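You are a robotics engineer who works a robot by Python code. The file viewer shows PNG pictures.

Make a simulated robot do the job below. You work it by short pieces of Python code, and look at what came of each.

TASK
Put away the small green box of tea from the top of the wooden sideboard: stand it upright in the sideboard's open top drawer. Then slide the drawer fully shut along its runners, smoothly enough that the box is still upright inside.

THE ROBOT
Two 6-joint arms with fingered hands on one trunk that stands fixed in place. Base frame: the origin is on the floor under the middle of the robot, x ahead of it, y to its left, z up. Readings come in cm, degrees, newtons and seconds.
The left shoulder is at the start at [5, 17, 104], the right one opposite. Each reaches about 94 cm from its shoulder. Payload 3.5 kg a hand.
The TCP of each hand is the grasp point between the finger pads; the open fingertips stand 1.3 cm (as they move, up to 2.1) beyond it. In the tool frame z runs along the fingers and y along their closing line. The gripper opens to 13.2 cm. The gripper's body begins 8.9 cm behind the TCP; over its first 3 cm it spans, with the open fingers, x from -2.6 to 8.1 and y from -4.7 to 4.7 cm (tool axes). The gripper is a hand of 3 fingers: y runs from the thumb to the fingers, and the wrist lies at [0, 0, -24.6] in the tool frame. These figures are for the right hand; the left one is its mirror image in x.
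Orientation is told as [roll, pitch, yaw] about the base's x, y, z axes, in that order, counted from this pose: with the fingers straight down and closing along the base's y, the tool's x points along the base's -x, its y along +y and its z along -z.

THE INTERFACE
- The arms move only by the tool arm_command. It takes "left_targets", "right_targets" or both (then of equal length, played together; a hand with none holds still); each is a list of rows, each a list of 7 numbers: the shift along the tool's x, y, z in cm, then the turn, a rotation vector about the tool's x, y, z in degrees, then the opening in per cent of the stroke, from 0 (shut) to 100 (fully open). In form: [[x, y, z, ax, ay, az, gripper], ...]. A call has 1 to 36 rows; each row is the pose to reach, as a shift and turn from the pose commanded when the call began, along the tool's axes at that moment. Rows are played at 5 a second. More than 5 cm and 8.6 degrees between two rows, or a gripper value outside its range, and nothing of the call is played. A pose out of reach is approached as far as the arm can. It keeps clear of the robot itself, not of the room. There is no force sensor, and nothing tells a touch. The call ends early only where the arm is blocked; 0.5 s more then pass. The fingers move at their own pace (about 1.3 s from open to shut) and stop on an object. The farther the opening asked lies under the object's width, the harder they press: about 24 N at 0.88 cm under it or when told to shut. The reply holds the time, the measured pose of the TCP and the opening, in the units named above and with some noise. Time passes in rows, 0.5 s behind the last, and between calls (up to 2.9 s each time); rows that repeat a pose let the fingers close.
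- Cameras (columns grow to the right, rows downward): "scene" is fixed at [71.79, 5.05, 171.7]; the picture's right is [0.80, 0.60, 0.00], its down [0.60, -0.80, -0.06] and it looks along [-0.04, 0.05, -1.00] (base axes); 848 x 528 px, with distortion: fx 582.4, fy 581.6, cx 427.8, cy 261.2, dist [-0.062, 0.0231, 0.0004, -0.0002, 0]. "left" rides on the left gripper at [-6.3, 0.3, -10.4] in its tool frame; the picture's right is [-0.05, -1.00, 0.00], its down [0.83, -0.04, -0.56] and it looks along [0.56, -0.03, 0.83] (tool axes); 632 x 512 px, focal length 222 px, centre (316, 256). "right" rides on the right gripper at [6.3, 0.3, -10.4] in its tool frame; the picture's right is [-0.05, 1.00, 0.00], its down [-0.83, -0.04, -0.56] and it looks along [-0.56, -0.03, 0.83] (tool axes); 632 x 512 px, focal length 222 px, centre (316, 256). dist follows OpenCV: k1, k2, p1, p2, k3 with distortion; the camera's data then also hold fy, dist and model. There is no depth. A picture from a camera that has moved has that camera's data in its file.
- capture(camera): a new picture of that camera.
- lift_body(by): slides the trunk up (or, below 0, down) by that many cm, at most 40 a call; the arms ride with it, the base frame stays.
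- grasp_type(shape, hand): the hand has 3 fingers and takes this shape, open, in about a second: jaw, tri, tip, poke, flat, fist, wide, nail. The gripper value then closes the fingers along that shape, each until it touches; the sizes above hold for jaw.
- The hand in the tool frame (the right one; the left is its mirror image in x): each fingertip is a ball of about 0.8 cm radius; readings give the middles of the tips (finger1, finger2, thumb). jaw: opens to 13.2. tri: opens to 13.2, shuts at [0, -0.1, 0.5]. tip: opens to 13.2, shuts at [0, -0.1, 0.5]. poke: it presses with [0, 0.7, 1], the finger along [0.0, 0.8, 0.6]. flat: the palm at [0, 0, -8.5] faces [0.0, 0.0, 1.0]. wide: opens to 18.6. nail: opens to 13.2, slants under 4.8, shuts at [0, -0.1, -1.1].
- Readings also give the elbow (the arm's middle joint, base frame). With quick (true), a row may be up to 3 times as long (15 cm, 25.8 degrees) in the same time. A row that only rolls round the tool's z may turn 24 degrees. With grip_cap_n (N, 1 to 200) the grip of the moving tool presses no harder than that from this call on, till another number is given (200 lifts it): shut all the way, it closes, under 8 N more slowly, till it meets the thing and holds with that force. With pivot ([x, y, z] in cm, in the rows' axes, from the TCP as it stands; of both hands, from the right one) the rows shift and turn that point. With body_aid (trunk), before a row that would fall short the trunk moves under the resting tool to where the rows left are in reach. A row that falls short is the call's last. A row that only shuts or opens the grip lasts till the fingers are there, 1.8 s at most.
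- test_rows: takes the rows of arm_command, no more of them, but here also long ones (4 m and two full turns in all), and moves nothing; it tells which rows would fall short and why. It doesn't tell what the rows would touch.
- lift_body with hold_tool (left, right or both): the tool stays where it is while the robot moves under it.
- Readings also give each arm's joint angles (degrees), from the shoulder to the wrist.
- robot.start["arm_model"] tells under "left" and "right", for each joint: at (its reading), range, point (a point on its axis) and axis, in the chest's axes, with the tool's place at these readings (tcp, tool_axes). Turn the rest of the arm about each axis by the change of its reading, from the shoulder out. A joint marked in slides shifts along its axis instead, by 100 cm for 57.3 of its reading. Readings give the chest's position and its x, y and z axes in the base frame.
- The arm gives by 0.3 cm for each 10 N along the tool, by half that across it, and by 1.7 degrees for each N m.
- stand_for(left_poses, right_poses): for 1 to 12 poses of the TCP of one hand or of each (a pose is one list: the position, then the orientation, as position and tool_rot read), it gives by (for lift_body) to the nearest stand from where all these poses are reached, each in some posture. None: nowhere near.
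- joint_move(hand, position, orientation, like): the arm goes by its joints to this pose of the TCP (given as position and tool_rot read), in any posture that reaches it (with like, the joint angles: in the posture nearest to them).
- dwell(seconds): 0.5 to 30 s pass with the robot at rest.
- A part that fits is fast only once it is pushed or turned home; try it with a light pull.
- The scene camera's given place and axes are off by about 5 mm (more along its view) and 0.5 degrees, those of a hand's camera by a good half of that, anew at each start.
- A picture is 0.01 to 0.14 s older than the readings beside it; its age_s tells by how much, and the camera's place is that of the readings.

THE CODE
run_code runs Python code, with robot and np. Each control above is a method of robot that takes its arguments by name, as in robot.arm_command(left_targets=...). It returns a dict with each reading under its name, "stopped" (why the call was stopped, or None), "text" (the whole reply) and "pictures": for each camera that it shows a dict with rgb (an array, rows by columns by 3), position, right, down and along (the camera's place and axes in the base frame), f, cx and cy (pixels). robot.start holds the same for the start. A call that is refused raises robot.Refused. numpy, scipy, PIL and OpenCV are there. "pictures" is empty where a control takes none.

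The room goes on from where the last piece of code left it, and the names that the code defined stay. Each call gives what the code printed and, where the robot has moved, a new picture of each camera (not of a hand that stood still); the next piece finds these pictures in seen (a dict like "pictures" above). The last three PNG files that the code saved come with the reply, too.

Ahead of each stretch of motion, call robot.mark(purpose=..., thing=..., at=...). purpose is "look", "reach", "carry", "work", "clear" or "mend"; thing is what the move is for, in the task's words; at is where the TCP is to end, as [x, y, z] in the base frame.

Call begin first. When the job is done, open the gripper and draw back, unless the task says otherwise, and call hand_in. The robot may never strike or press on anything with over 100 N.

Request:
begin()

```text
The code runs in /workdir/runs/start0.
clock: 0.0
left_position: [59.87, 30.29, 104.29]
left_tool_rot: [0.0, 0.0, 0.1]
left_width: 13.2
left_shape: jaw
left_fingertips: [[-1.21, 7.38, 0.48], [1.25, 7.37, 0.5], [-0.08, -7.56, 0.45]]
left_joint angles: [13.6, 114.0, 0.0, 11.2, 0.0, -113.9, 76.4]
left_elbow: [51.02, 27.98, 124.78]
right_position: [55.33, -10.69, 100.24]
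right_tool_rot: [0.0, 0.0, 0.1]
right_width: 13.16
right_shape: jaw
right_fingertips: [[1.2, 7.37, 0.49], [-1.21, 7.4, 0.5], [-0.02, -7.48, 0.36]]
right_joint angles: [-7.1, 112.5, 0.0, 7.3, 0.0, -112.5, -82.9]
right_elbow: [45.84, -11.79, 121.3]
trunk travel left (down, up): [-52.5, 18.5]
chest position: [0.08, 0.02, 103.91]
chest axes: [[1.0, -0.0002, -0.001], [0.0002, 1.0, -0.0002], [0.001, 0.0002, 1.0]]
at 0 s; pictures: scene, right, left
```

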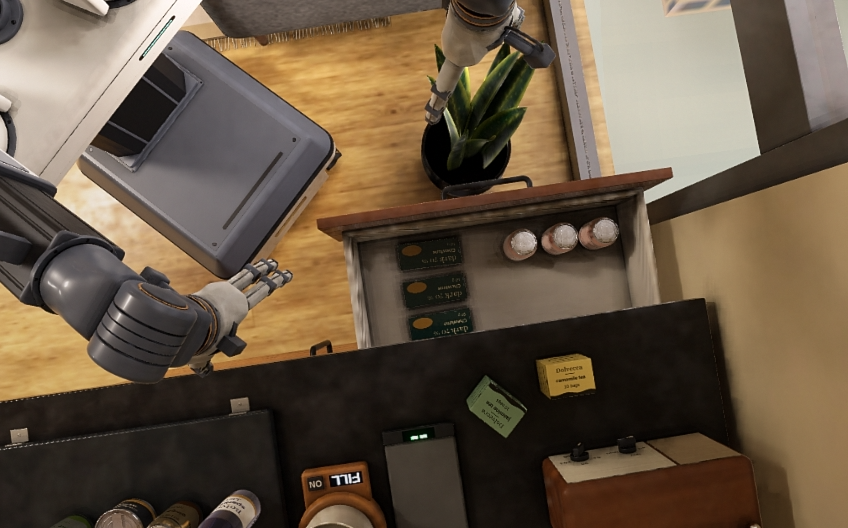

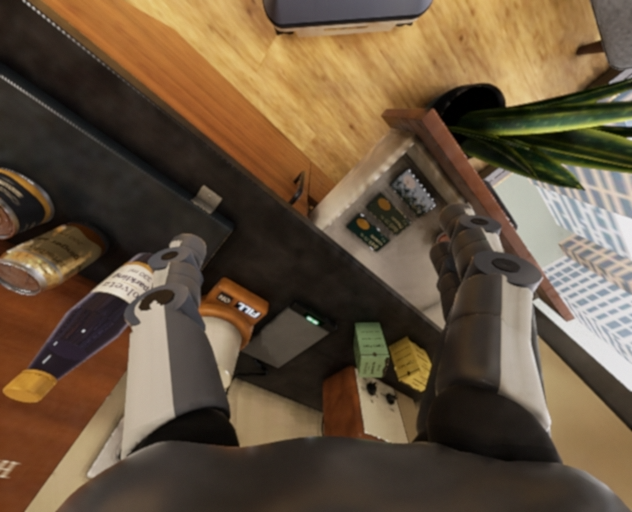

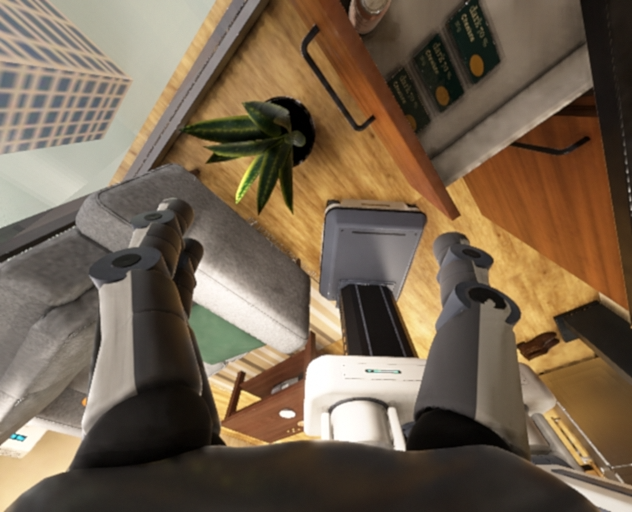

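```python
import numpy as np, cv2, json
from PIL import Image
s=robot.start
def show(d,ind=0):
    for k,v in d.items():
        if isinstance(v,dict):
            print(' '*ind+str(k)); show(v,ind+2)
        elif isinstance(v,np.ndarray) and v.size>20: print(' '*ind+str(k),v.shape)
        else: print(' '*ind+str(k),v)
show(s)
P0=s['pictures']
def crop(p,x0,y0,x1,y1,sc,name,gamma=1.0):
    im=p['rgb'][y0:y1,x0:x1]
    im=cv2.resize(im,None,fx=sc,fy=sc,interpolation=cv2.INTER_CUBIC)
    if gamma!=1.0: im=(255*(im/255.)**gamma).astype(np.uint8)
    Image.fromarray(im).save(name)
crop(P0['scene'],300,140,740,480,3,'a.png',0.7)
crop(P0['right'],290,90,590,450,3,'b.png',0.7)
crop(P0['left'],260,0,632,240,3,'c.png',0.7)
```

```text
stopped None
text clock: 0.0
left_position: [59.87, 30.29, 104.29]
left_tool_rot: [0.0, 0.0, 0.1]
left_width: 13.2
left_shape: jaw
left_fingertips: [[-1.21, 7.38, 0.48], [1.25, 7.37, 0.5], [-0.08, -7.56, 0.45]]
left_joint angles: [13.6, 114.0, 0.0, 11.2, 0.0, -113.9, 76.4]
left_elbow: [51.02, 27.98, 124.78]
right_position: [55.33, -10.69, 100.24]
right_tool_rot: [0.0, 0.0, 0.1]
right_width: 13.16
right_shape: jaw
right_fingertips: [[1.2, 7.37, 0.49], [-1.21, 7.4, 0.5], [-0.02, -7.48, 0.36]]
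right_joint angles: [-7.1, 112.5, 0.0, 7.3, 0.0, -112.5, -82.9]
right_elbow: [45.84, -11.79, 121.3]
trunk travel left (down, up): [-52.5, 18.5]
chest position: [0.08, 0.02, 103.91]
chest axes: [[1.0, -0.0002, -0.001], [0.0002, 1.0, -0.0002], [0.001, 0.0002, 1.0]]
clock 0.0
left_position [59.87, 30.29, 104.29]
left_tool_rot [0.0, 0.0, 0.1]
left_width 13.2
left_shape jaw
left_fingertips [[-1.21, 7.38, 0.48], [1.25, 7.37, 0.5], [-0.08, -7.56, 0.45]]
left_joint angles [13.6, 114.0, 0.0, 11.2, 0.0, -113.9, 76.4]
left_elbow [51.02, 27.98, 124.78]
right_position [55.33, -10.69, 100.24]
right_tool_rot [0.0, 0.0, 0.1]
right_width 13.16
right_shape jaw
right_fingertips [[1.2, 7.37, 0.49], [-1.21, 7.4, 0.5], [-0.02, -7.48, 0.36]]
right_joint angles [-7.1, 112.5, 0.0, 7.3, 0.0, -112.5, -82.9]
right_elbow [45.84, -11.79, 121.3]
trunk travel left (down, up) [-52.5, 18.5]
chest position [0.08, 0.02, 103.91]
chest axes [[1.0, -0.0002, -0.001], [0.0002, 1.0, -0.0002], [0.001, 0.0002, 1.0]]
pictures
  scene
    position [ 71.79   5.05 171.7 ]
    right [0.8013 0.5982 0.    ]
    down [ 0.597  -0.7997 -0.0638]
    along [-0.0381  0.0511 -0.998 ]
    f 582.4
    cx 427.8
    cy 261.2
    fy 581.6
    dist [-0.062   0.0231  0.0004 -0.0002  0.    ]
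    model radial
    age_s 0.058
    rgb (528, 848, 3)
  right
    position [ 49.09 -10.37 110.64]
    right [ 5.240e-02  9.986e-01 -5.000e-04]
    down [ 0.8318 -0.0434  0.5533]
    along [ 0.5525 -0.0294 -0.833 ]
    f 221.5
    cx 316.0
    cy 256.0
    age_s 0.046
    rgb (512, 632, 3)
  left
    position [ 66.04  30.49 114.54]
    right [ 5.260e-02 -9.986e-01  1.000e-04]
    down [-0.8307 -0.0437  0.555 ]
    along [-0.5543 -0.0293 -0.8318]
    f 221.5
    cx 316.0
    cy 256.0
    age_s 0.021
    rgb (512, 632, 3)
arm_model
  left
    at [13.58, 113.95, 0.0, 11.24, -0.01, -113.94, 76.4]
    range [[-107.0, 107.0], [38.0, 138.0], [0.0, 0.0], [0.0, 16.0], [-164.0, 164.0], [-115.0, 115.0], [-172.0, 172.0]]
    point [[4.91, 16.98, -12.92], [4.9, 16.97, 0.08], [31.54, 23.41, 12.29], [50.74, 28.05, 21.09], [50.74, 28.05, 21.09], [59.62, 30.2, 25.16], [59.62, 30.2, 18.66]]
    axis [[-0.001, -0.0002, 1.0], [0.2349, -0.972, 0.0], [0.0, 0.0, 0.0], [0.8879, 0.2145, 0.4069], [-0.8879, -0.2145, -0.4069], [0.2349, -0.972, -0.0001], [-0.0012, -0.0004, 1.0]]
    slides [False, False, False, True, False, False, False]
    tcp [59.65, 30.21, 0.52]
    tool_axes [[-1.0, 0.0002, -0.0012], [0.0002, 1.0, 0.0004], [0.0012, 0.0004, -1.0]]
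  right
    at [-7.08, 112.49, 0.0, 7.33, 0.0, -112.49, -82.92]
    range [[-107.0, 107.0], [38.0, 138.0], [0.0, 0.0], [0.0, 16.0], [-164.0, 164.0], [-115.0, 115.0], [-172.0, 172.0]]
    point [[4.91, -17.02, -12.92], [4.9, -17.03, 0.08], [32.39, -13.61, 11.58], [45.95, -11.93, 17.25], [45.95, -11.93, 17.25], [55.12, -10.79, 21.08], [55.13, -10.79, 14.58]]
    axis [[0.001, 0.0002, -1.0], [0.1232, -0.9924, -0.0001], [0.0, 0.0, 0.0], [0.9165, 0.1138, 0.3834], [0.9165, 0.1138, 0.3834], [0.1232, -0.9924, -0.0001], [0.001, 0.0002, -1.0]]
    slides [False, False, False, True, False, False, False]
    tcp [55.14, -10.79, -3.55]
    tool_axes [[-1.0, 0.0001, -0.001], [0.0001, 1.0, 0.0002], [0.001, 0.0002, -1.0]]
at 0 s; pictures: a.png, b.png, c.png
```

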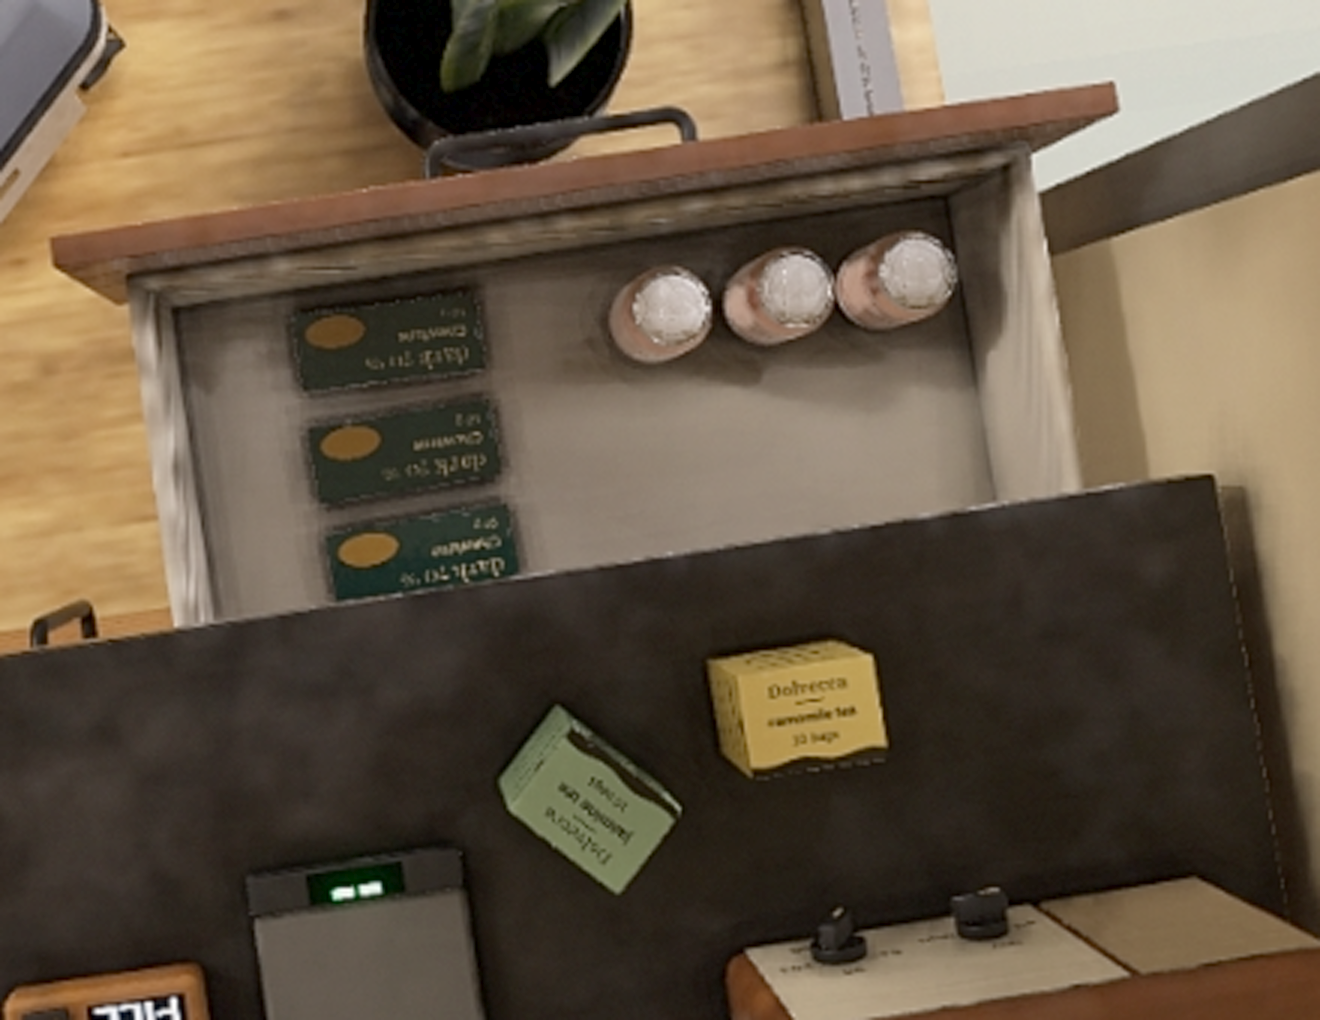

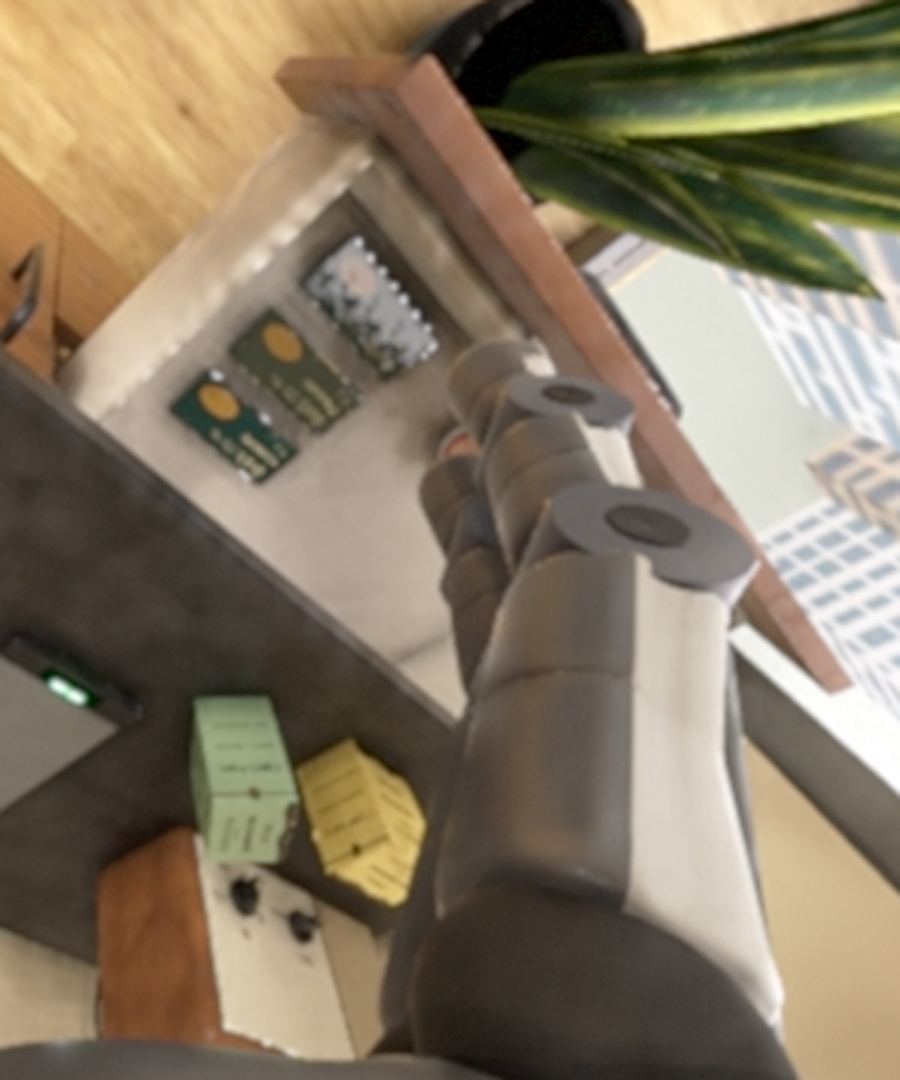

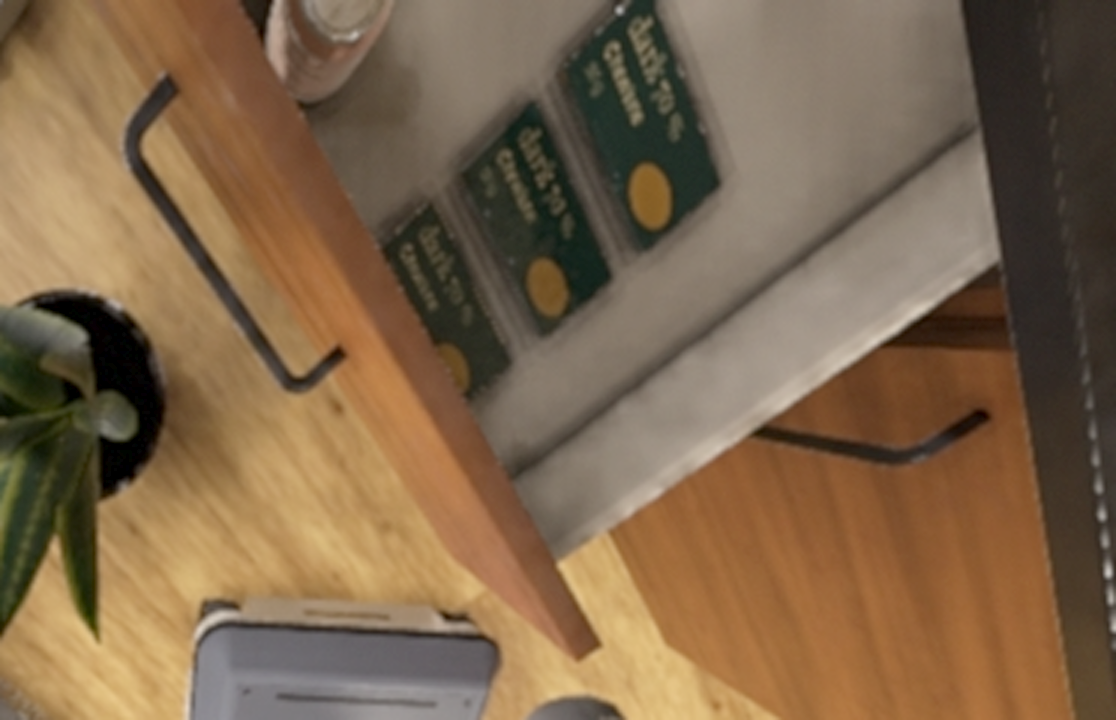

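```python
def ray(p,u,v):
    if 'dist' in p and p.get('dist') is not None:
        K=np.array([[p['f'],0,p['cx']],[0,p.get('fy',p['f']),p['cy']],[0,0,1.]])
        x,y=cv2.undistortPoints(np.array([[[u,v]]],float),K,np.array(p['dist'],float))[0,0]
    else:
        x=(u-p['cx'])/p['f']; y=(v-p['cy'])/p['f']
    d=x*np.array(p['right'])+y*np.array(p['down'])+np.array(p['along'])
    return np.array(p['position'],float), d/np.linalg.norm(d)
def proj(p,X):
    X=np.array(X,float)-np.array(p['position'])
    R=np.array([p['right'],p['down'],p['along']],float)
    c=np.linalg.solve(R.T,X)
    x,y=c[0]/c[2],c[1]/c[2]
    if 'dist' in p and p.get('dist') is not None:
        k1,k2,p1,p2,k3=p['dist']; r2=x*x+y*y
        k=1+k1*r2+k2*r2*r2+k3*r2**3
        x,y=x*k+2*p1*x*y+p2*(r2+2*x*x), y*k+p1*(r2+2*y*y)+2*p2*x*y
    return np.array([p['cx']+p['f']*x,p['cy']+p.get('fy',p['f'])*y])
def tri(*obs):
    A=np.zeros((3,3));b=np.zeros(3);rs=[]
    for p,u,v in obs:
        o,d=ray(p,u,v);M=np.eye(3)-np.outer(d,d);A+=M;b+=M@o;rs.append((o,M))
    X=np.linalg.solve(A,b)
    return X,[round(float(np.linalg.norm(M@(X-o))),2) for o,M in rs]
def onz(p,u,v,z):
    o,d=ray(p,u,v);return o+d*(z-o[2])/d[2]
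def zoom(p,x0,y0,x1,y1,sc,name,gamma=0.8,pts=None,lines=None,step=10):
    im=p['rgb'][y0:y1,x0:x1]
    im=cv2.resize(im,None,fx=sc,fy=sc,interpolation=cv2.INTER_CUBIC)
    im=np.ascontiguousarray((255*(im/255.)**gamma).astype(np.uint8))
    f=lambda q:(int(round((q[0]-x0+.5)*sc-.5)),int(round((q[1]-y0+.5)*sc-.5)))
    for x in range((x0//step+1)*step,x1,step):
        X=f((x,0))[0];cv2.line(im,(X,0),(X,8),(255,255,0),1);cv2.putText(im,str(x),(X-12,20),0,0.4,(255,255,0),1)
    for y in range((y0//step+1)*step,y1,step):
        Y=f((0,y))[1];cv2.line(im,(0,Y),(8,Y),(255,255,0),1);cv2.putText(im,str(y),(10,Y+4),0,0.4,(255,255,0),1)
    for q in (pts or []):
        cv2.circle(im,f(proj(p,q)),3,(255,0,0),-1)
    for a,b in (lines or []):
        a=np.array(a,float);b=np.array(b,float)
        pp=[f(proj(p,a+(b-a)*t)) for t in np.linspace(0,1,12)]
        for i in range(11): cv2.line(im,pp[i],pp[i+1],(255,0,255),1,cv2.LINE_AA)
    Image.fromarray(im).save(name)
S,Rr,L=P0['scene'],P0['right'],P0['left']
zoom(S,455,340,615,450,8,'a.png')
zoom(Rr,340,305,450,405,10,'b.png')
np.set_printoptions(precision=2,suppress=True)
cs=lambda X,Y:(S,300+(X+.5)/3-.5,140+(Y+.5)/3-.5)
cr=lambda X,Y:(Rr,290+(X+.5)/3-.5,90+(Y+.5)/3-.5)
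cl=lambda X,Y:(L,260+(X+.5)/3-.5,(Y+.5)/3-.5)
print('front top outer near',tri(cs(51,238),cr(432,55),cl(580,660)))
print('front top inner near',tri(cs(53,264),cr(398,93),cl(601,646)))
print('front top outer far',tri(cs(1114,83),cr(852,684)))
print('front top inner far',tri(cs(1118,110),cr(830,692)))
print('choc3 dot',tri(cs(368,549),cr(219,402),cl(650,197)))
print('choc2 dot',tri(cs(351,442),cr(284,344),cl(547,288)))
print('handle corner near',tri(cs(433,148),cl(295,386)))
print('handle corner far',tri(cs(684,114),cl(130,145),cr(678,410)))
```

```text
front top outer near (array([49.82,  4.46, 76.92]), [0.44, 0.05, 0.49])
front top inner near (array([50.9 ,  3.41, 76.88]), [0.55, 0.2, 0.35])
front top outer far (array([91.73, 46.82, 76.16]), [0.41, 0.41])
front top inner far (array([92.76, 45.78, 76.05]), [0.34, 0.34])
choc3 dot (array([74.06,  0.4 , 59.21]), [0.41, 0.23, 0.38])
choc2 dot (array([69.12,  5.25, 59.31]), [0.44, 0.21, 0.38])
handle corner near (array([62.88, 22.61, 67.97]), [0.51, 0.51])
handle corner far (array([73.59, 33.42, 65.61]), [0.6, 0.63, 0.27])
at 0 s; pictures: a.png, b.png
```

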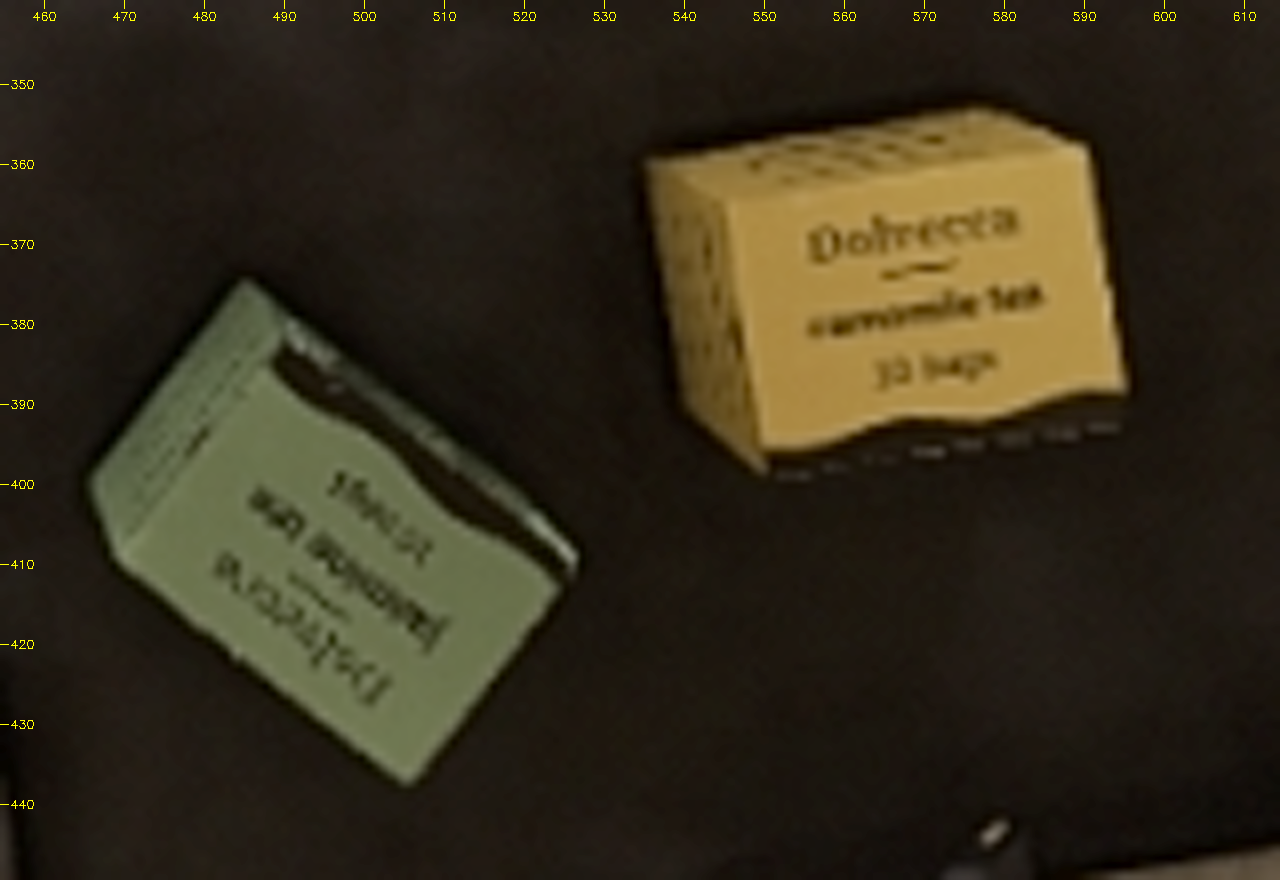

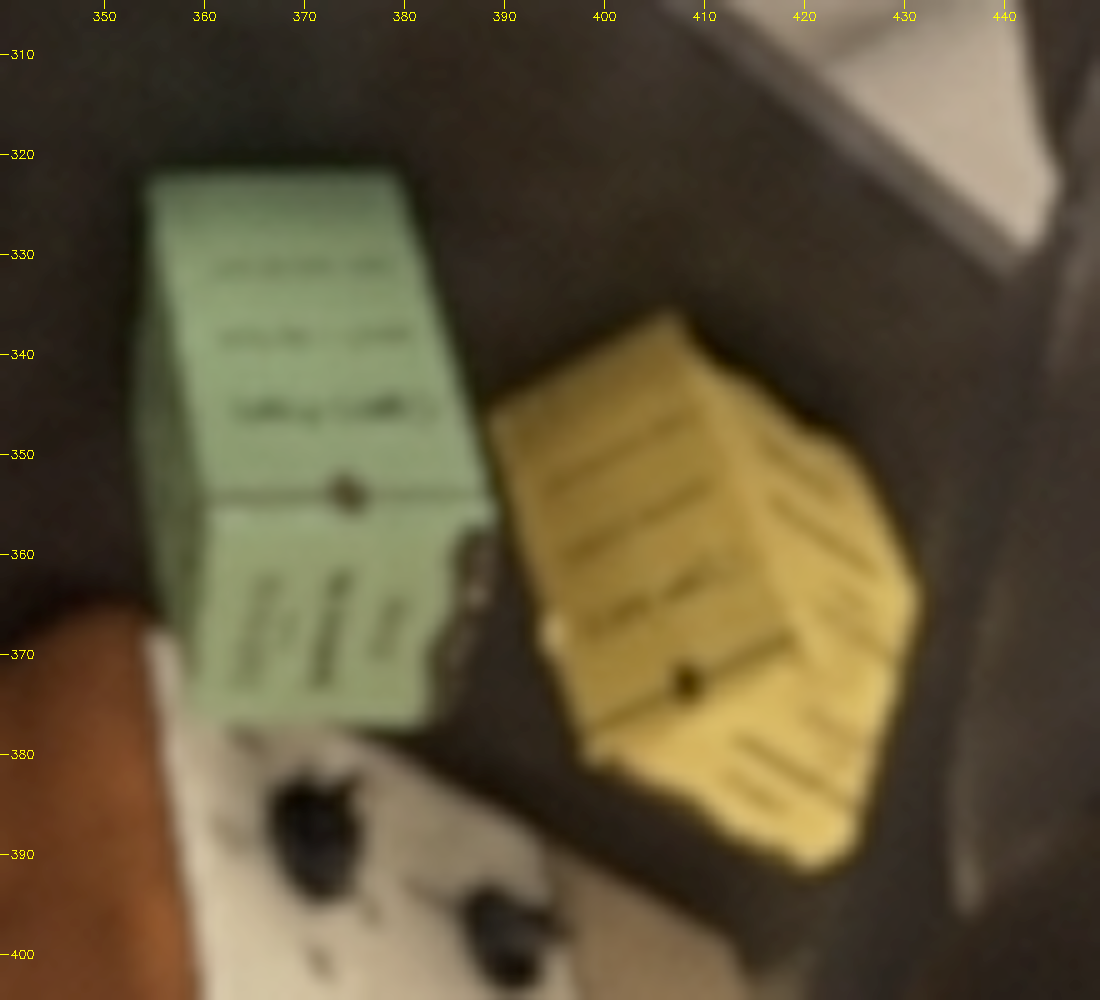

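```python
zs=lambda X,Y:(S,455+(X+.5)/8-.5,340+(Y+.5)/8-.5)
zr=lambda X,Y:(Rr,340+(X+.5)/10-.5,305+(Y+.5)/10-.5)
G={}
for n,a,b in [('bot near -y',zs(88,484),zr(146,173)),('bot near +y',zs(245,277),zr(398,173)),('top near -y',zs(115,560),zr(208,515)),('top near +y',zs(284,334),zr(495,510)),('top far -y',zs(408,787),zr(190,725)),('top far +y',zs(578,565),zr(450,725))]:
    G[n]=tri(a,b);print(n,G[n])
print('yellow')
for n,a,b in [('bot a',zs(645,160),zr(676,312)),('bot b',zs(684,405),zr(490,413)),('top a',zs(730,205),zr(800,652)),('top b',zs(767,477),zr(590,765)),('top c',zs(1088,146),zr(918,595))]:
    print(n,tri(a,b))
for z in [79,80,81]:
    print(z,[onz(S,*q,z) for q in [(0,402),(357,349.5),(704.5,298)]], [onz(Rr,*q,z) for q in [(40,0),(313,224),(442,329)]], [onz(L,*q,z) for q in [(581,0),(593,90),(620,240)]])
zoom(S,300,140,740,480,3,'a.png',0.6,step=20)
zoom(Rr,220,150,470,400,5,'b.png',0.6,step=20)
```

```text
bot near -y (array([86.05, -4.29, 80.04]), [0.16, 0.16])
bot near +y (array([86.08,  0.81, 80.23]), [0.13, 0.13])
top near -y (array([86.05, -4.3 , 87.64]), [0.13, 0.13])
top near +y (array([86.08,  0.75, 87.69]), [0.12, 0.12])
top far -y (array([92.58, -4.35, 87.93]), [0.09, 0.09])
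top far +y (array([92.67,  0.62, 88.01]), [0.09, 0.09])
yellow
bot a (array([91.03,  7.32, 80.16]), [0.11, 0.11])
bot b (array([94.51,  3.85, 80.1 ]), [0.19, 0.19])
top a (array([91.24,  7.29, 87.53]), [0.22, 0.22])
top b (array([94.56,  3.76, 87.84]), [0.23, 0.23])
top c (array([96.99, 12.51, 83.24]), [0.06, 0.06])
79 [array([ 26.47, -49.89,  79.  ]), array([67.66, -8.14, 79.  ]), array([107.5 ,  31.69,  79.  ])] [array([ 38.9 , -36.67,  79.  ]), array([ 64.05, -11.64,  79.  ]), array([90.72, 15.12, 79.  ])] [array([77.35,  2.18, 79.  ]), array([69.86, -4.99, 79.  ]), array([ 48.83, -26.45,  79.  ])]
80 [array([ 26.95, -49.3 ,  80.  ]), array([67.71, -8.  , 80.  ]), array([107.12,  31.41,  80.  ])] [array([ 39.22, -35.84,  80.  ]), array([ 63.58, -11.6 ,  80.  ]), array([89.4 , 14.31, 80.  ])] [array([77.03,  2.98, 80.  ]), array([69.75, -3.99, 80.  ]), array([ 49.32, -24.85,  80.  ])]
81 [array([ 27.44, -48.7 ,  81.  ]), array([67.75, -7.86, 81.  ]), array([106.73,  31.12,  81.  ])] [array([ 39.54, -35.01,  81.  ]), array([ 63.1 , -11.56,  81.  ]), array([88.09, 13.51, 81.  ])] [array([76.71,  3.77, 81.  ]), array([69.64, -2.99, 81.  ]), array([ 49.8 , -23.25,  81.  ])]
at 0 s; pictures: a.png, b.png
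```

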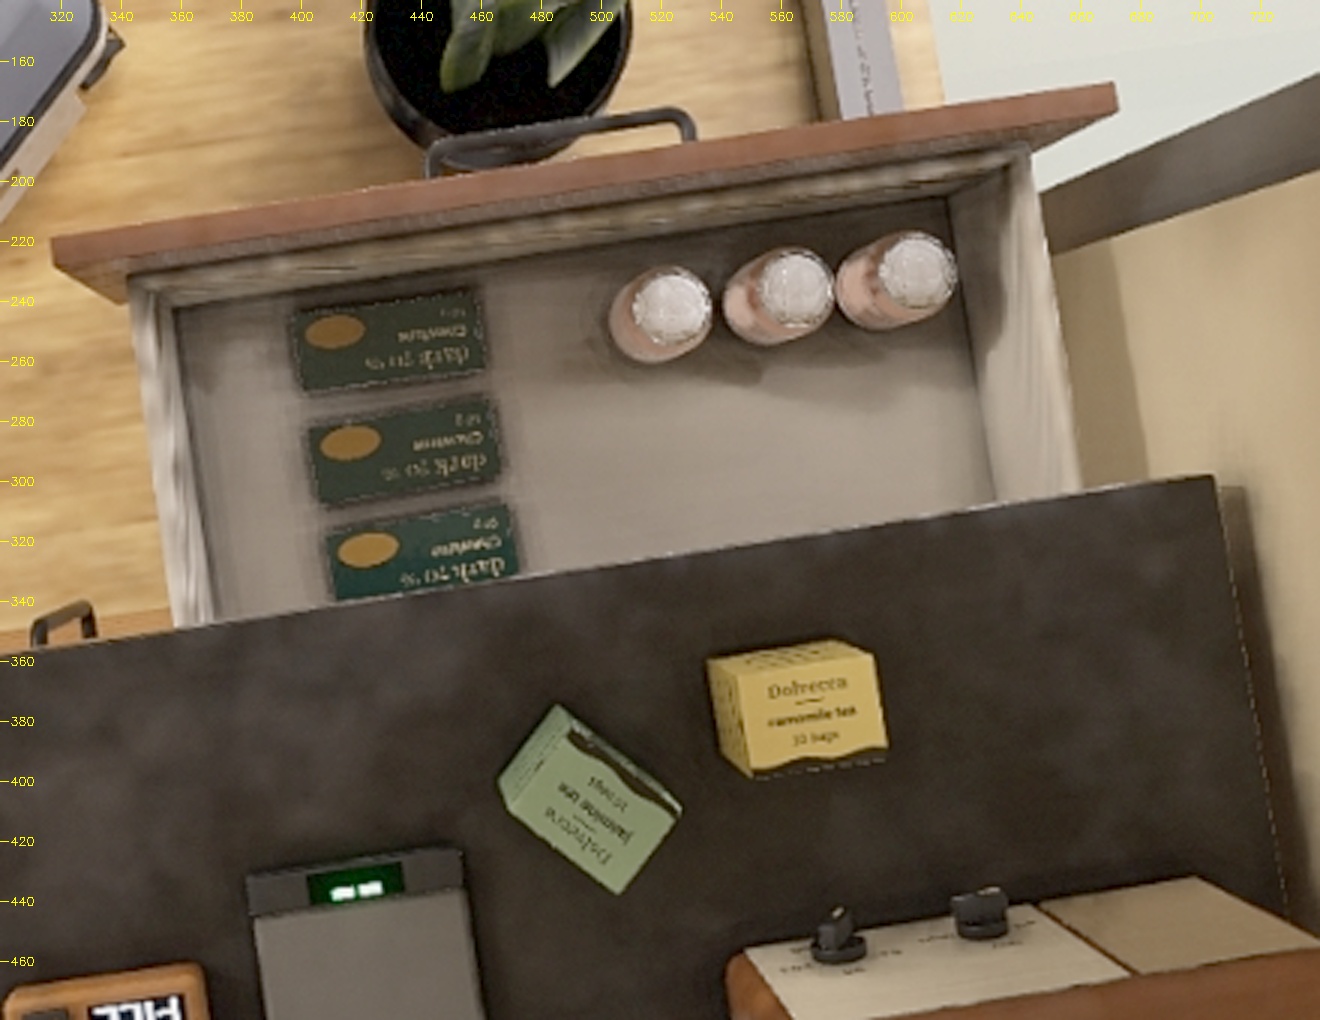

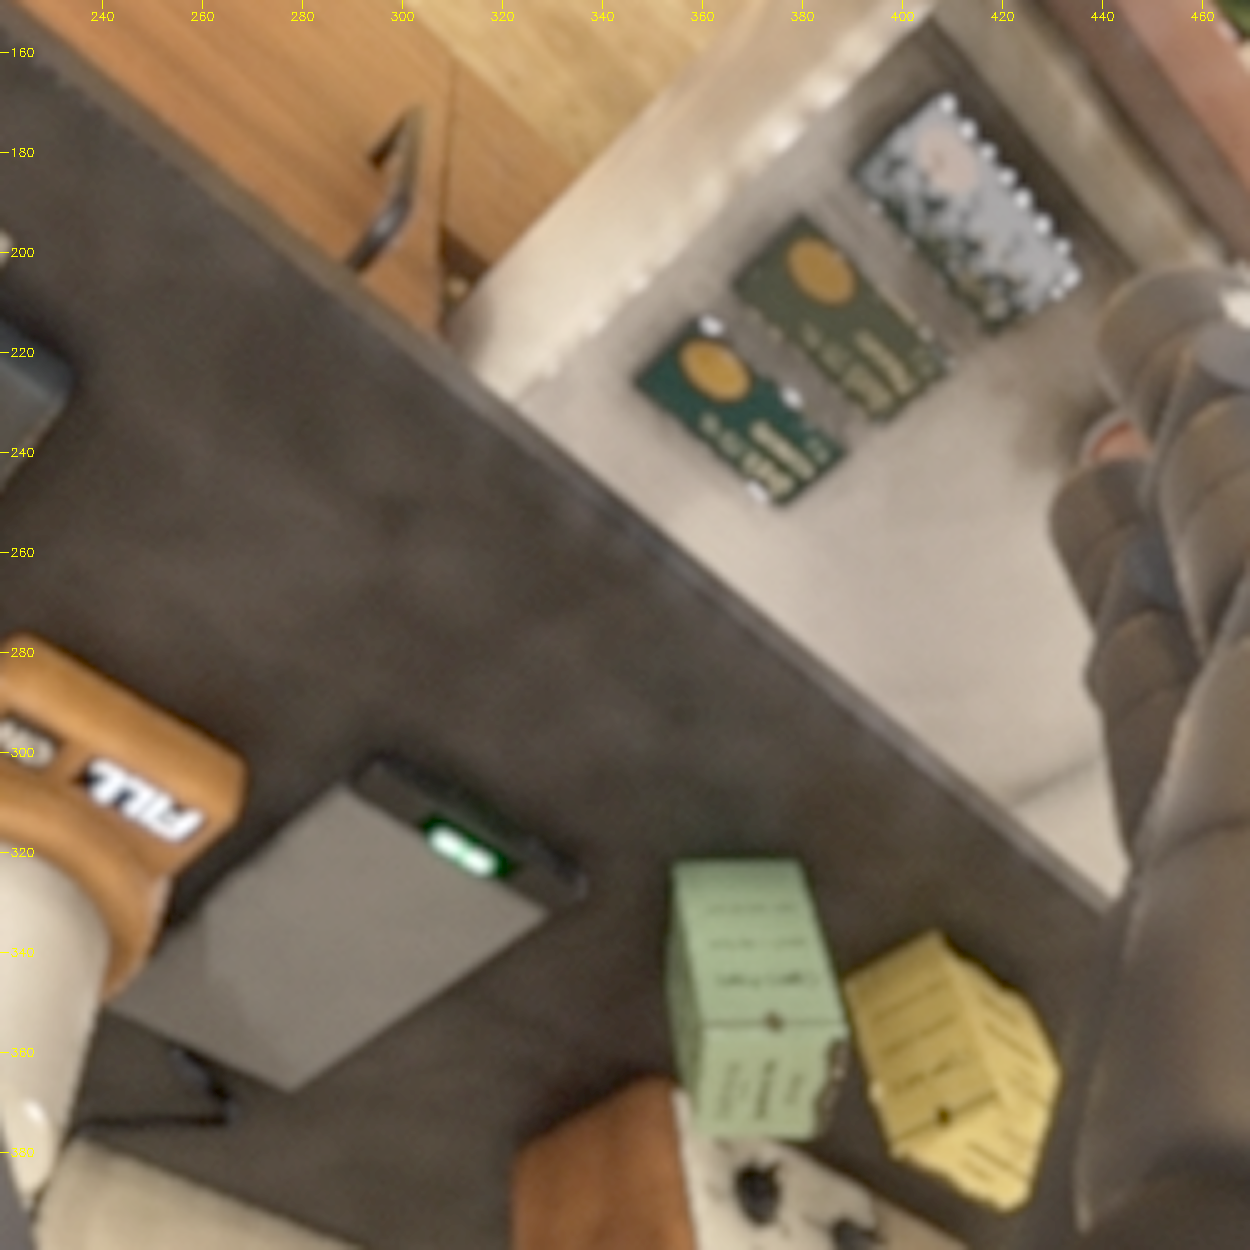

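```python
r2=np.sqrt(2)
un=lambda X:np.array([(X[0]+X[1])/r2,(X[0]-X[1])/r2,X[2]])
xy=lambda u,n,z:np.array([(u+n)/r2,(u-n)/r2,z])
def su(X,Y,z): 
    p,u,v=cs(X,Y); return un(onz(p,u,v,z))
print('floor corners',su(175,310,58.5),su(945,197,58.5),su(995,500,58.5))
print('choc right',su(480,287,59.2),su(490,365,59.2),su(500,475,59.2),su(520,575,59.2))
print('jar bottoms',su(655,317,58.5),su(768,302,58.5),su(880,285,58.5))
for z in (66,68,70): print('jar tops',z,su(673,303,z),su(797,287,z),su(918,270,z))
for z in (68,70,72): print('wall top',z,su(130,277,z),su(175,625,z),su(1028,145,z),su(1082,485,z))
print('wall corner',tri(cs(130,277),cr(370,138)))
zoom(S,400,0,570,210,5,'a.png',0.7,step=20)
zoom(L,165,70,335,230,6,'b.png',0.7,step=20)
zoom(Rr,420,60,632,220,5,'c.png',0.7,step=20)
```

```text
floor corners [42.4  34.55 58.5 ] [93.46 34.38 58.5 ] [93.45 54.49 58.5 ]
choc right [62.22 35.98 59.2 ] [62.11 41.09 59.2 ] [61.7 48.2 59.2] [62.03 54.72 59.2 ]
jar bottoms [73.27 39.49 58.5 ] [80.75 39.57 58.5 ] [88.23 39.52 58.5 ]
jar tops 66 [73.23 39.31 66.  ] [80.9  39.42 66.  ] [88.46 39.45 66.  ]
jar tops 68 [72.87 39.46 68.  ] [80.4  39.57 68.  ] [87.81 39.6  68.  ]
jar tops 70 [72.52 39.61 70.  ] [79.9  39.72 70.  ] [87.17 39.74 70.  ]
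wall top 68 [41.   33.26 68.  ] [40.84 54.13 68.  ] [95.75 33.03 68.  ] [95.54 53.77 68.  ]
wall top 70 [41.26 33.53 70.  ] [41.1  53.99 70.  ] [94.95 33.3  70.  ] [94.74 53.64 70.  ]
wall top 72 [41.52 33.79 72.  ] [41.36 53.86 72.  ] [94.16 33.58 72.  ] [93.95 53.52 72.  ]
wall corner (array([53.22,  5.25, 70.24]), [0.36, 0.36])
at 0 s; pictures: a.png, b.png, c.png
```

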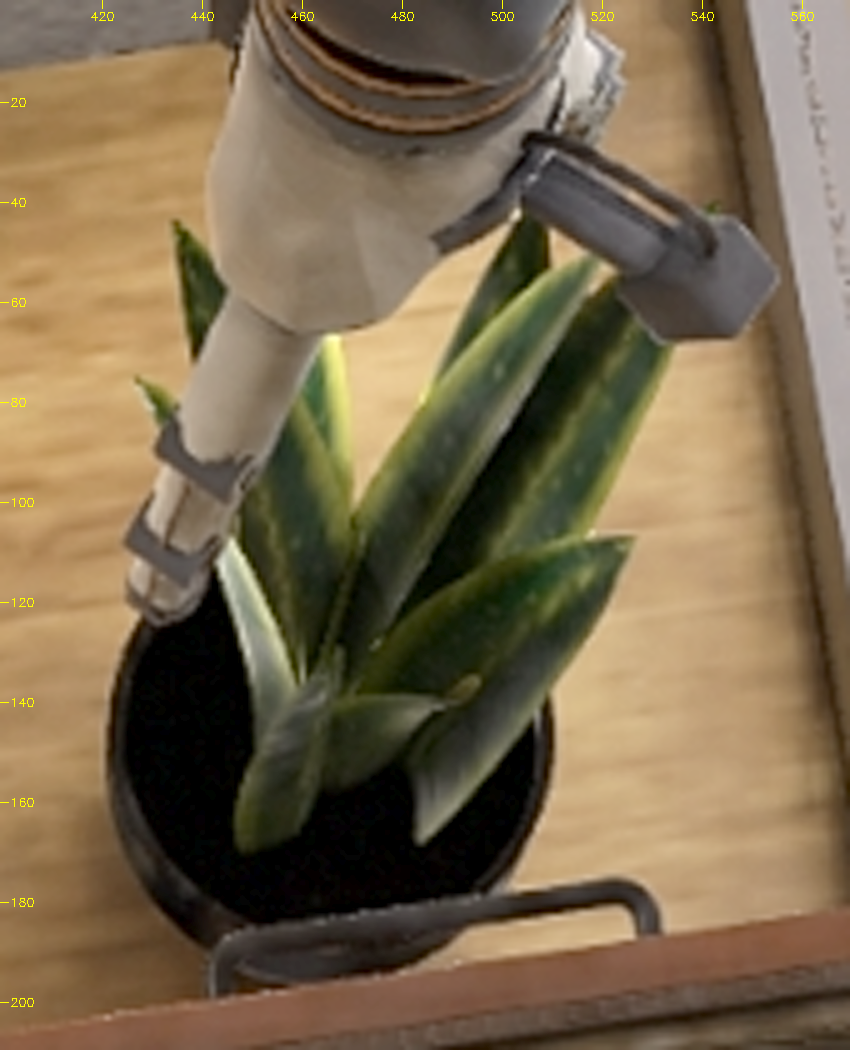

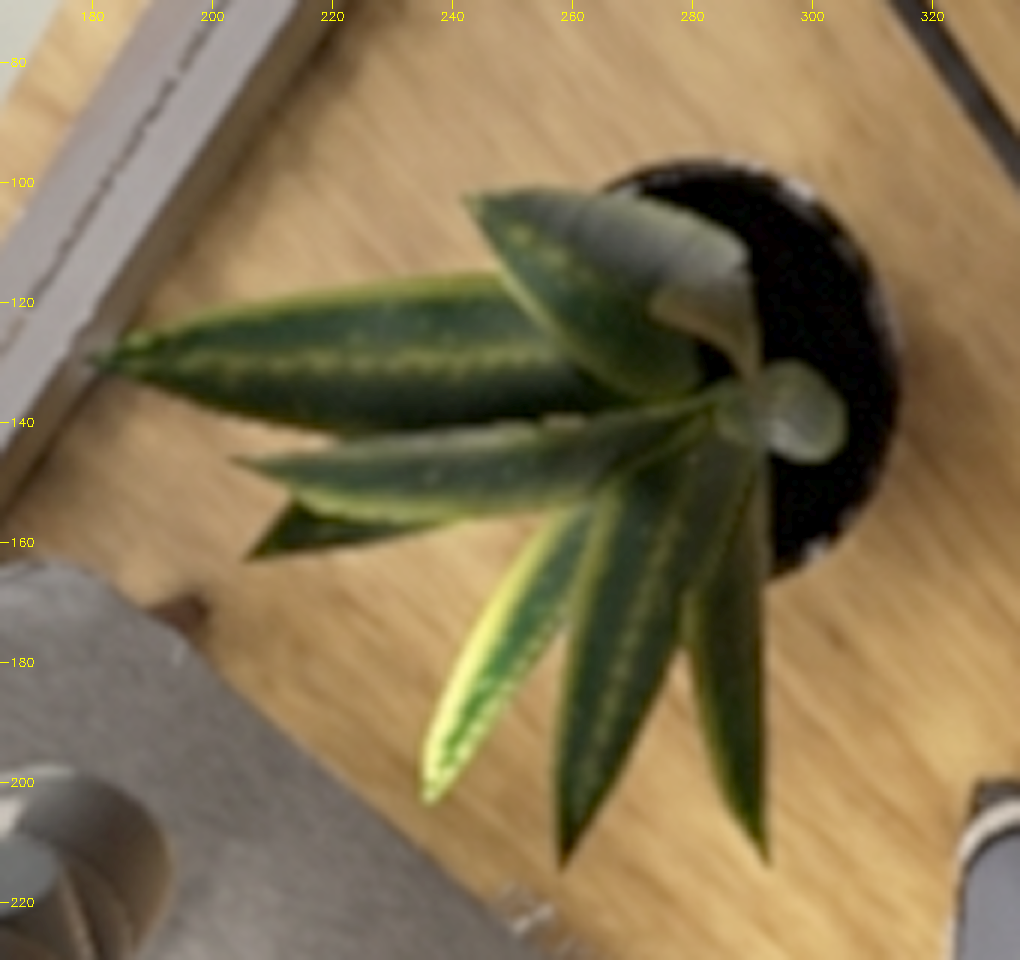

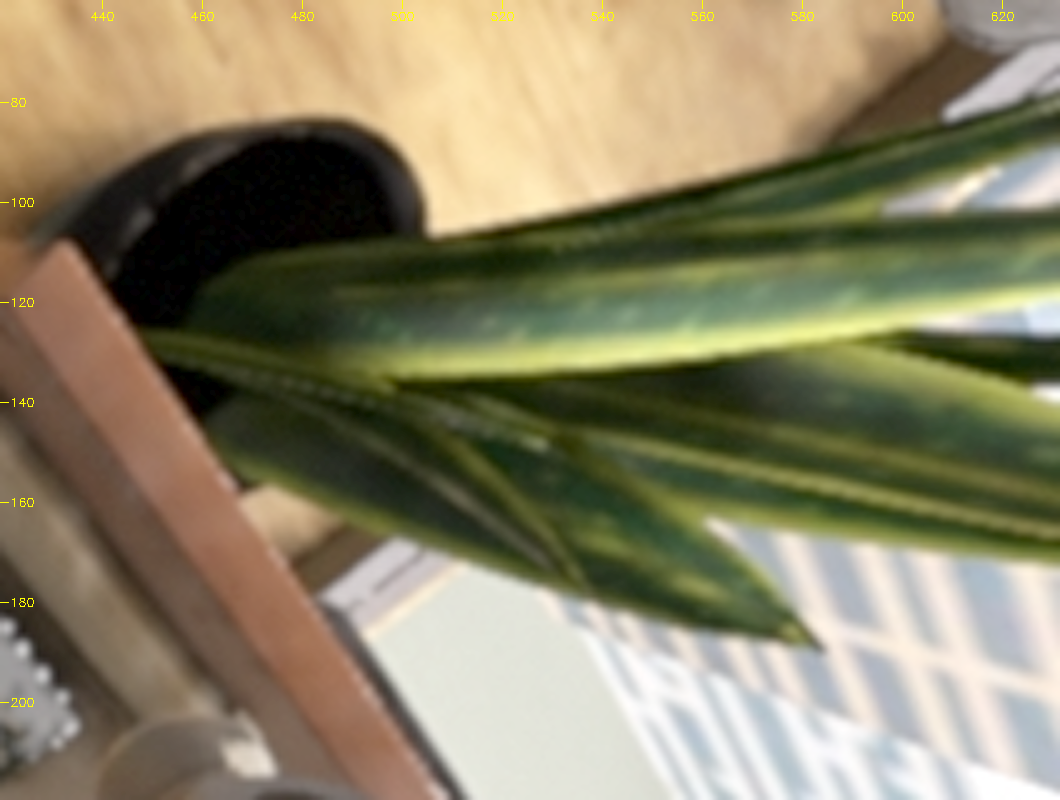

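```python
a=lambda X,Y:(S,400+(X+.5)/5-.5,(Y+.5)/5-.5)
b=lambda X,Y:(L,165+(X+.5)/6-.5,70+(Y+.5)/6-.5)
c=lambda X,Y:(Rr,420+(X+.5)/5-.5,60+(Y+.5)/5-.5)
leaves=[]
for n,o in [('A',(a(635,538),b(463,198),c(823,652))),('B',(a(480,677),b(650,300),c(590,595))),('C',(a(713,203),b(80,362))),('D',(a(600,258),b(228,460))),('E',(a(175,220),b(563,868))),('F',(a(137,378),b(768,866))),('G',(a(530,200),b(245,560))),('H',(a(338,650),b(720,410)))]:
    X,e=tri(*o);leaves.append(X);print(n,X,un(X),e)
X,e=tri(a(330,735),b(700,375));print('pot',X,un(X),e)
# radio, scale
print('radio corner',tri(cs(745,950),(Rr,354.5,368)))
print('knob',tri(cs(838,945),(Rr,371,388.5)))
print('scale',tri(cs(465,850),(Rr,336,325)))
AM=s['arm_model']
from scipy.spatial.transform import Rotation as Rot
def fk(hand,q,chest):
    m=AM[hand];T=np.eye(4);pts=[]
    for i in range(7):
        ax=np.array(m['axis'][i],float);p=np.array(m['point'][i],float);d=np.radians(q[i]-m['at'][i])
        pts.append((T@np.r_[p,1])[:3]+chest)
        M=np.eye(4)
        if np.linalg.norm(ax)>0.5:
            ax/=np.linalg.norm(ax)
            if m['slides'][i]: M[:3,3]=ax*d*100
            else:
                R=Rot.from_rotvec(ax*d).as_matrix();M[:3,:3]=R;M[:3,3]=p-R@p
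        T=T@M
    return (T@np.r_[m['tcp'],1])[:3]+chest, T[:3,:3]@np.array(m['tool_axes']).T, pts
q=list(AM['right']['at']);q[3]=16
t,R,pts=fk('right',q,np.array([0,0,103.9]));print(np.linalg.norm(pts[5]-pts[1]))
q[3]=0
t,R,pts=fk('right',q,np.array([0,0,103.9]));print(np.linalg.norm(pts[5]-pts[1]))
```

```text
A [65.79 44.43 65.  ] [77.94 15.1  65.  ] [0.71, 0.47, 0.25]
B [63.86 38.86 59.75] [72.63 17.68 59.75] [0.59, 0.64, 0.9]
C [60.96 55.07 69.28] [82.05  4.17 69.28] [0.59, 0.59]
D [53.8  66.68 34.77] [85.19 -9.11 34.77] [0.1, 0.1]
E [45.   42.98 67.59] [62.21  1.43 67.59] [0.61, 0.61]
F [50.09 34.07 78.37] [59.51 11.33 78.37] [0.5, 0.5]
G [51.21 61.71 46.31] [79.85 -7.42 46.31] [0.02, 0.02]
H [58.7  37.55 55.03] [68.06 14.96 55.03] [1.06, 1.06]
pot [57.27 42.33 24.24] [70.43 10.57 24.24] [1.04, 1.04]
radio corner (array([101.23,  -3.63,  81.2 ]), [0.25, 0.25])
knob (array([103.61,  -0.3 ,  84.84]), [0.19, 0.19])
scale (array([86.77, -8.09, 80.11]), [0.1, 0.1])
69.92238681692773
41.99711918365646
at 0 s; pictures: none, as the robot has not moved
```

```python
R0=np.diag([-1.,1,-1])
def Rm(rpy): return Rot.from_euler('xyz',rpy,degrees=True).as_matrix()@R0
def rpy(R): return Rot.from_matrix(R@R0.T).as_euler('xyz',degrees=True)
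cmd={h:[np.array(s[h+'_position'],float),Rm(s[h+'_tool_rot']),100.] for h in('left','right')}
def rows_of(h,poses):
    p0,Q0,_=cmd[h]
    return [[*map(float,Q0.T@(p-p0)),*map(float,Rot.from_matrix(Q0.T@Q).as_rotvec(degrees=True)),float(g)] for p,Q,g in poses]
def mj(t): return 10*t**3-15*t**4+6*t**5
def cosr(t): return 0.5-0.5*np.cos(np.pi*t)
def slerp(A,B,t): return A@Rot.from_rotvec(Rot.from_matrix(A.T@B).as_rotvec()*t).as_matrix()
def line(h,p,Q,g,n,prof=cosr):
    p0,Q0,g0=cmd[h];p=np.array(p,float)
    return [(p0+(p-p0)*prof(t),slerp(Q0,Q,prof(t)),g0+(g-g0)*prof(t)) for t in np.arange(1,n+1)/n]
def steps(h,poses):
    L_=[tuple(cmd[h])]+list(poses)
    return max(np.linalg.norm(b[0]-a[0]) for a,b in zip(L_,L_[1:])),max(np.degrees(Rot.from_matrix(a[1].T@b[1]).magnitude()) for a,b in zip(L_,L_[1:]))
def play(left=None,right=None,**k):
    kw={}
    if left: kw['left_targets']=rows_of('left',left)
    if right: kw['right_targets']=rows_of('right',right)
    r=robot.arm_command(**kw,**k)
    for h,ps in(('left',left),('right',right)):
        if ps:
            cmd[h]=list(ps[-1])
            print(h,'cmd',cmd[h][0],rpy(cmd[h][1]),'meas',r[h+'_position'],r[h+'_tool_rot'],'w',r[h+'_width'],r[h+'_joint angles'])
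    print('stopped',r['stopped'],'clock',r['clock'],'chest',r['chest position'])
    return r
Qg=Rm([0,-50,-0.5]);pg=np.array([88.4,-1.8,85.6]);pre=pg-9*Qg[:,2]
Qp=Rm([0,-50,41]);pp=xy(67.1,47.3,64.1)
T=[(pre,Qg,68),(pg,Qg,68),(pg+[0,0,5],Qg,0),(pp+[0,0,24],Qp,0),(pp,Qp,0),(pp-[0,0,1.5],Qp,0)]
print(pre,pp)
print(robot.test_rows(right_targets=rows_of('right',T))['text'])
zoom(S,0,150,320,400,4,'a.png',0.7,step=20)
print(onz(S,335,470,84),onz(S,335,510,100))
```

```text
[81.51 -1.74 91.39] [80.89 14.   64.1 ]
every row is in reach
right fingertips at the last pose, as now bent (base frame): [[75.7, 19.2, 61.4], [76.9, 20.2, 63.3], [86.0, 8.4, 62.4]]
[ 76.02 -23.69  84.  ] [ 78.16 -22.31 100.  ]
at 0 s; pictures: scene, a.png
```

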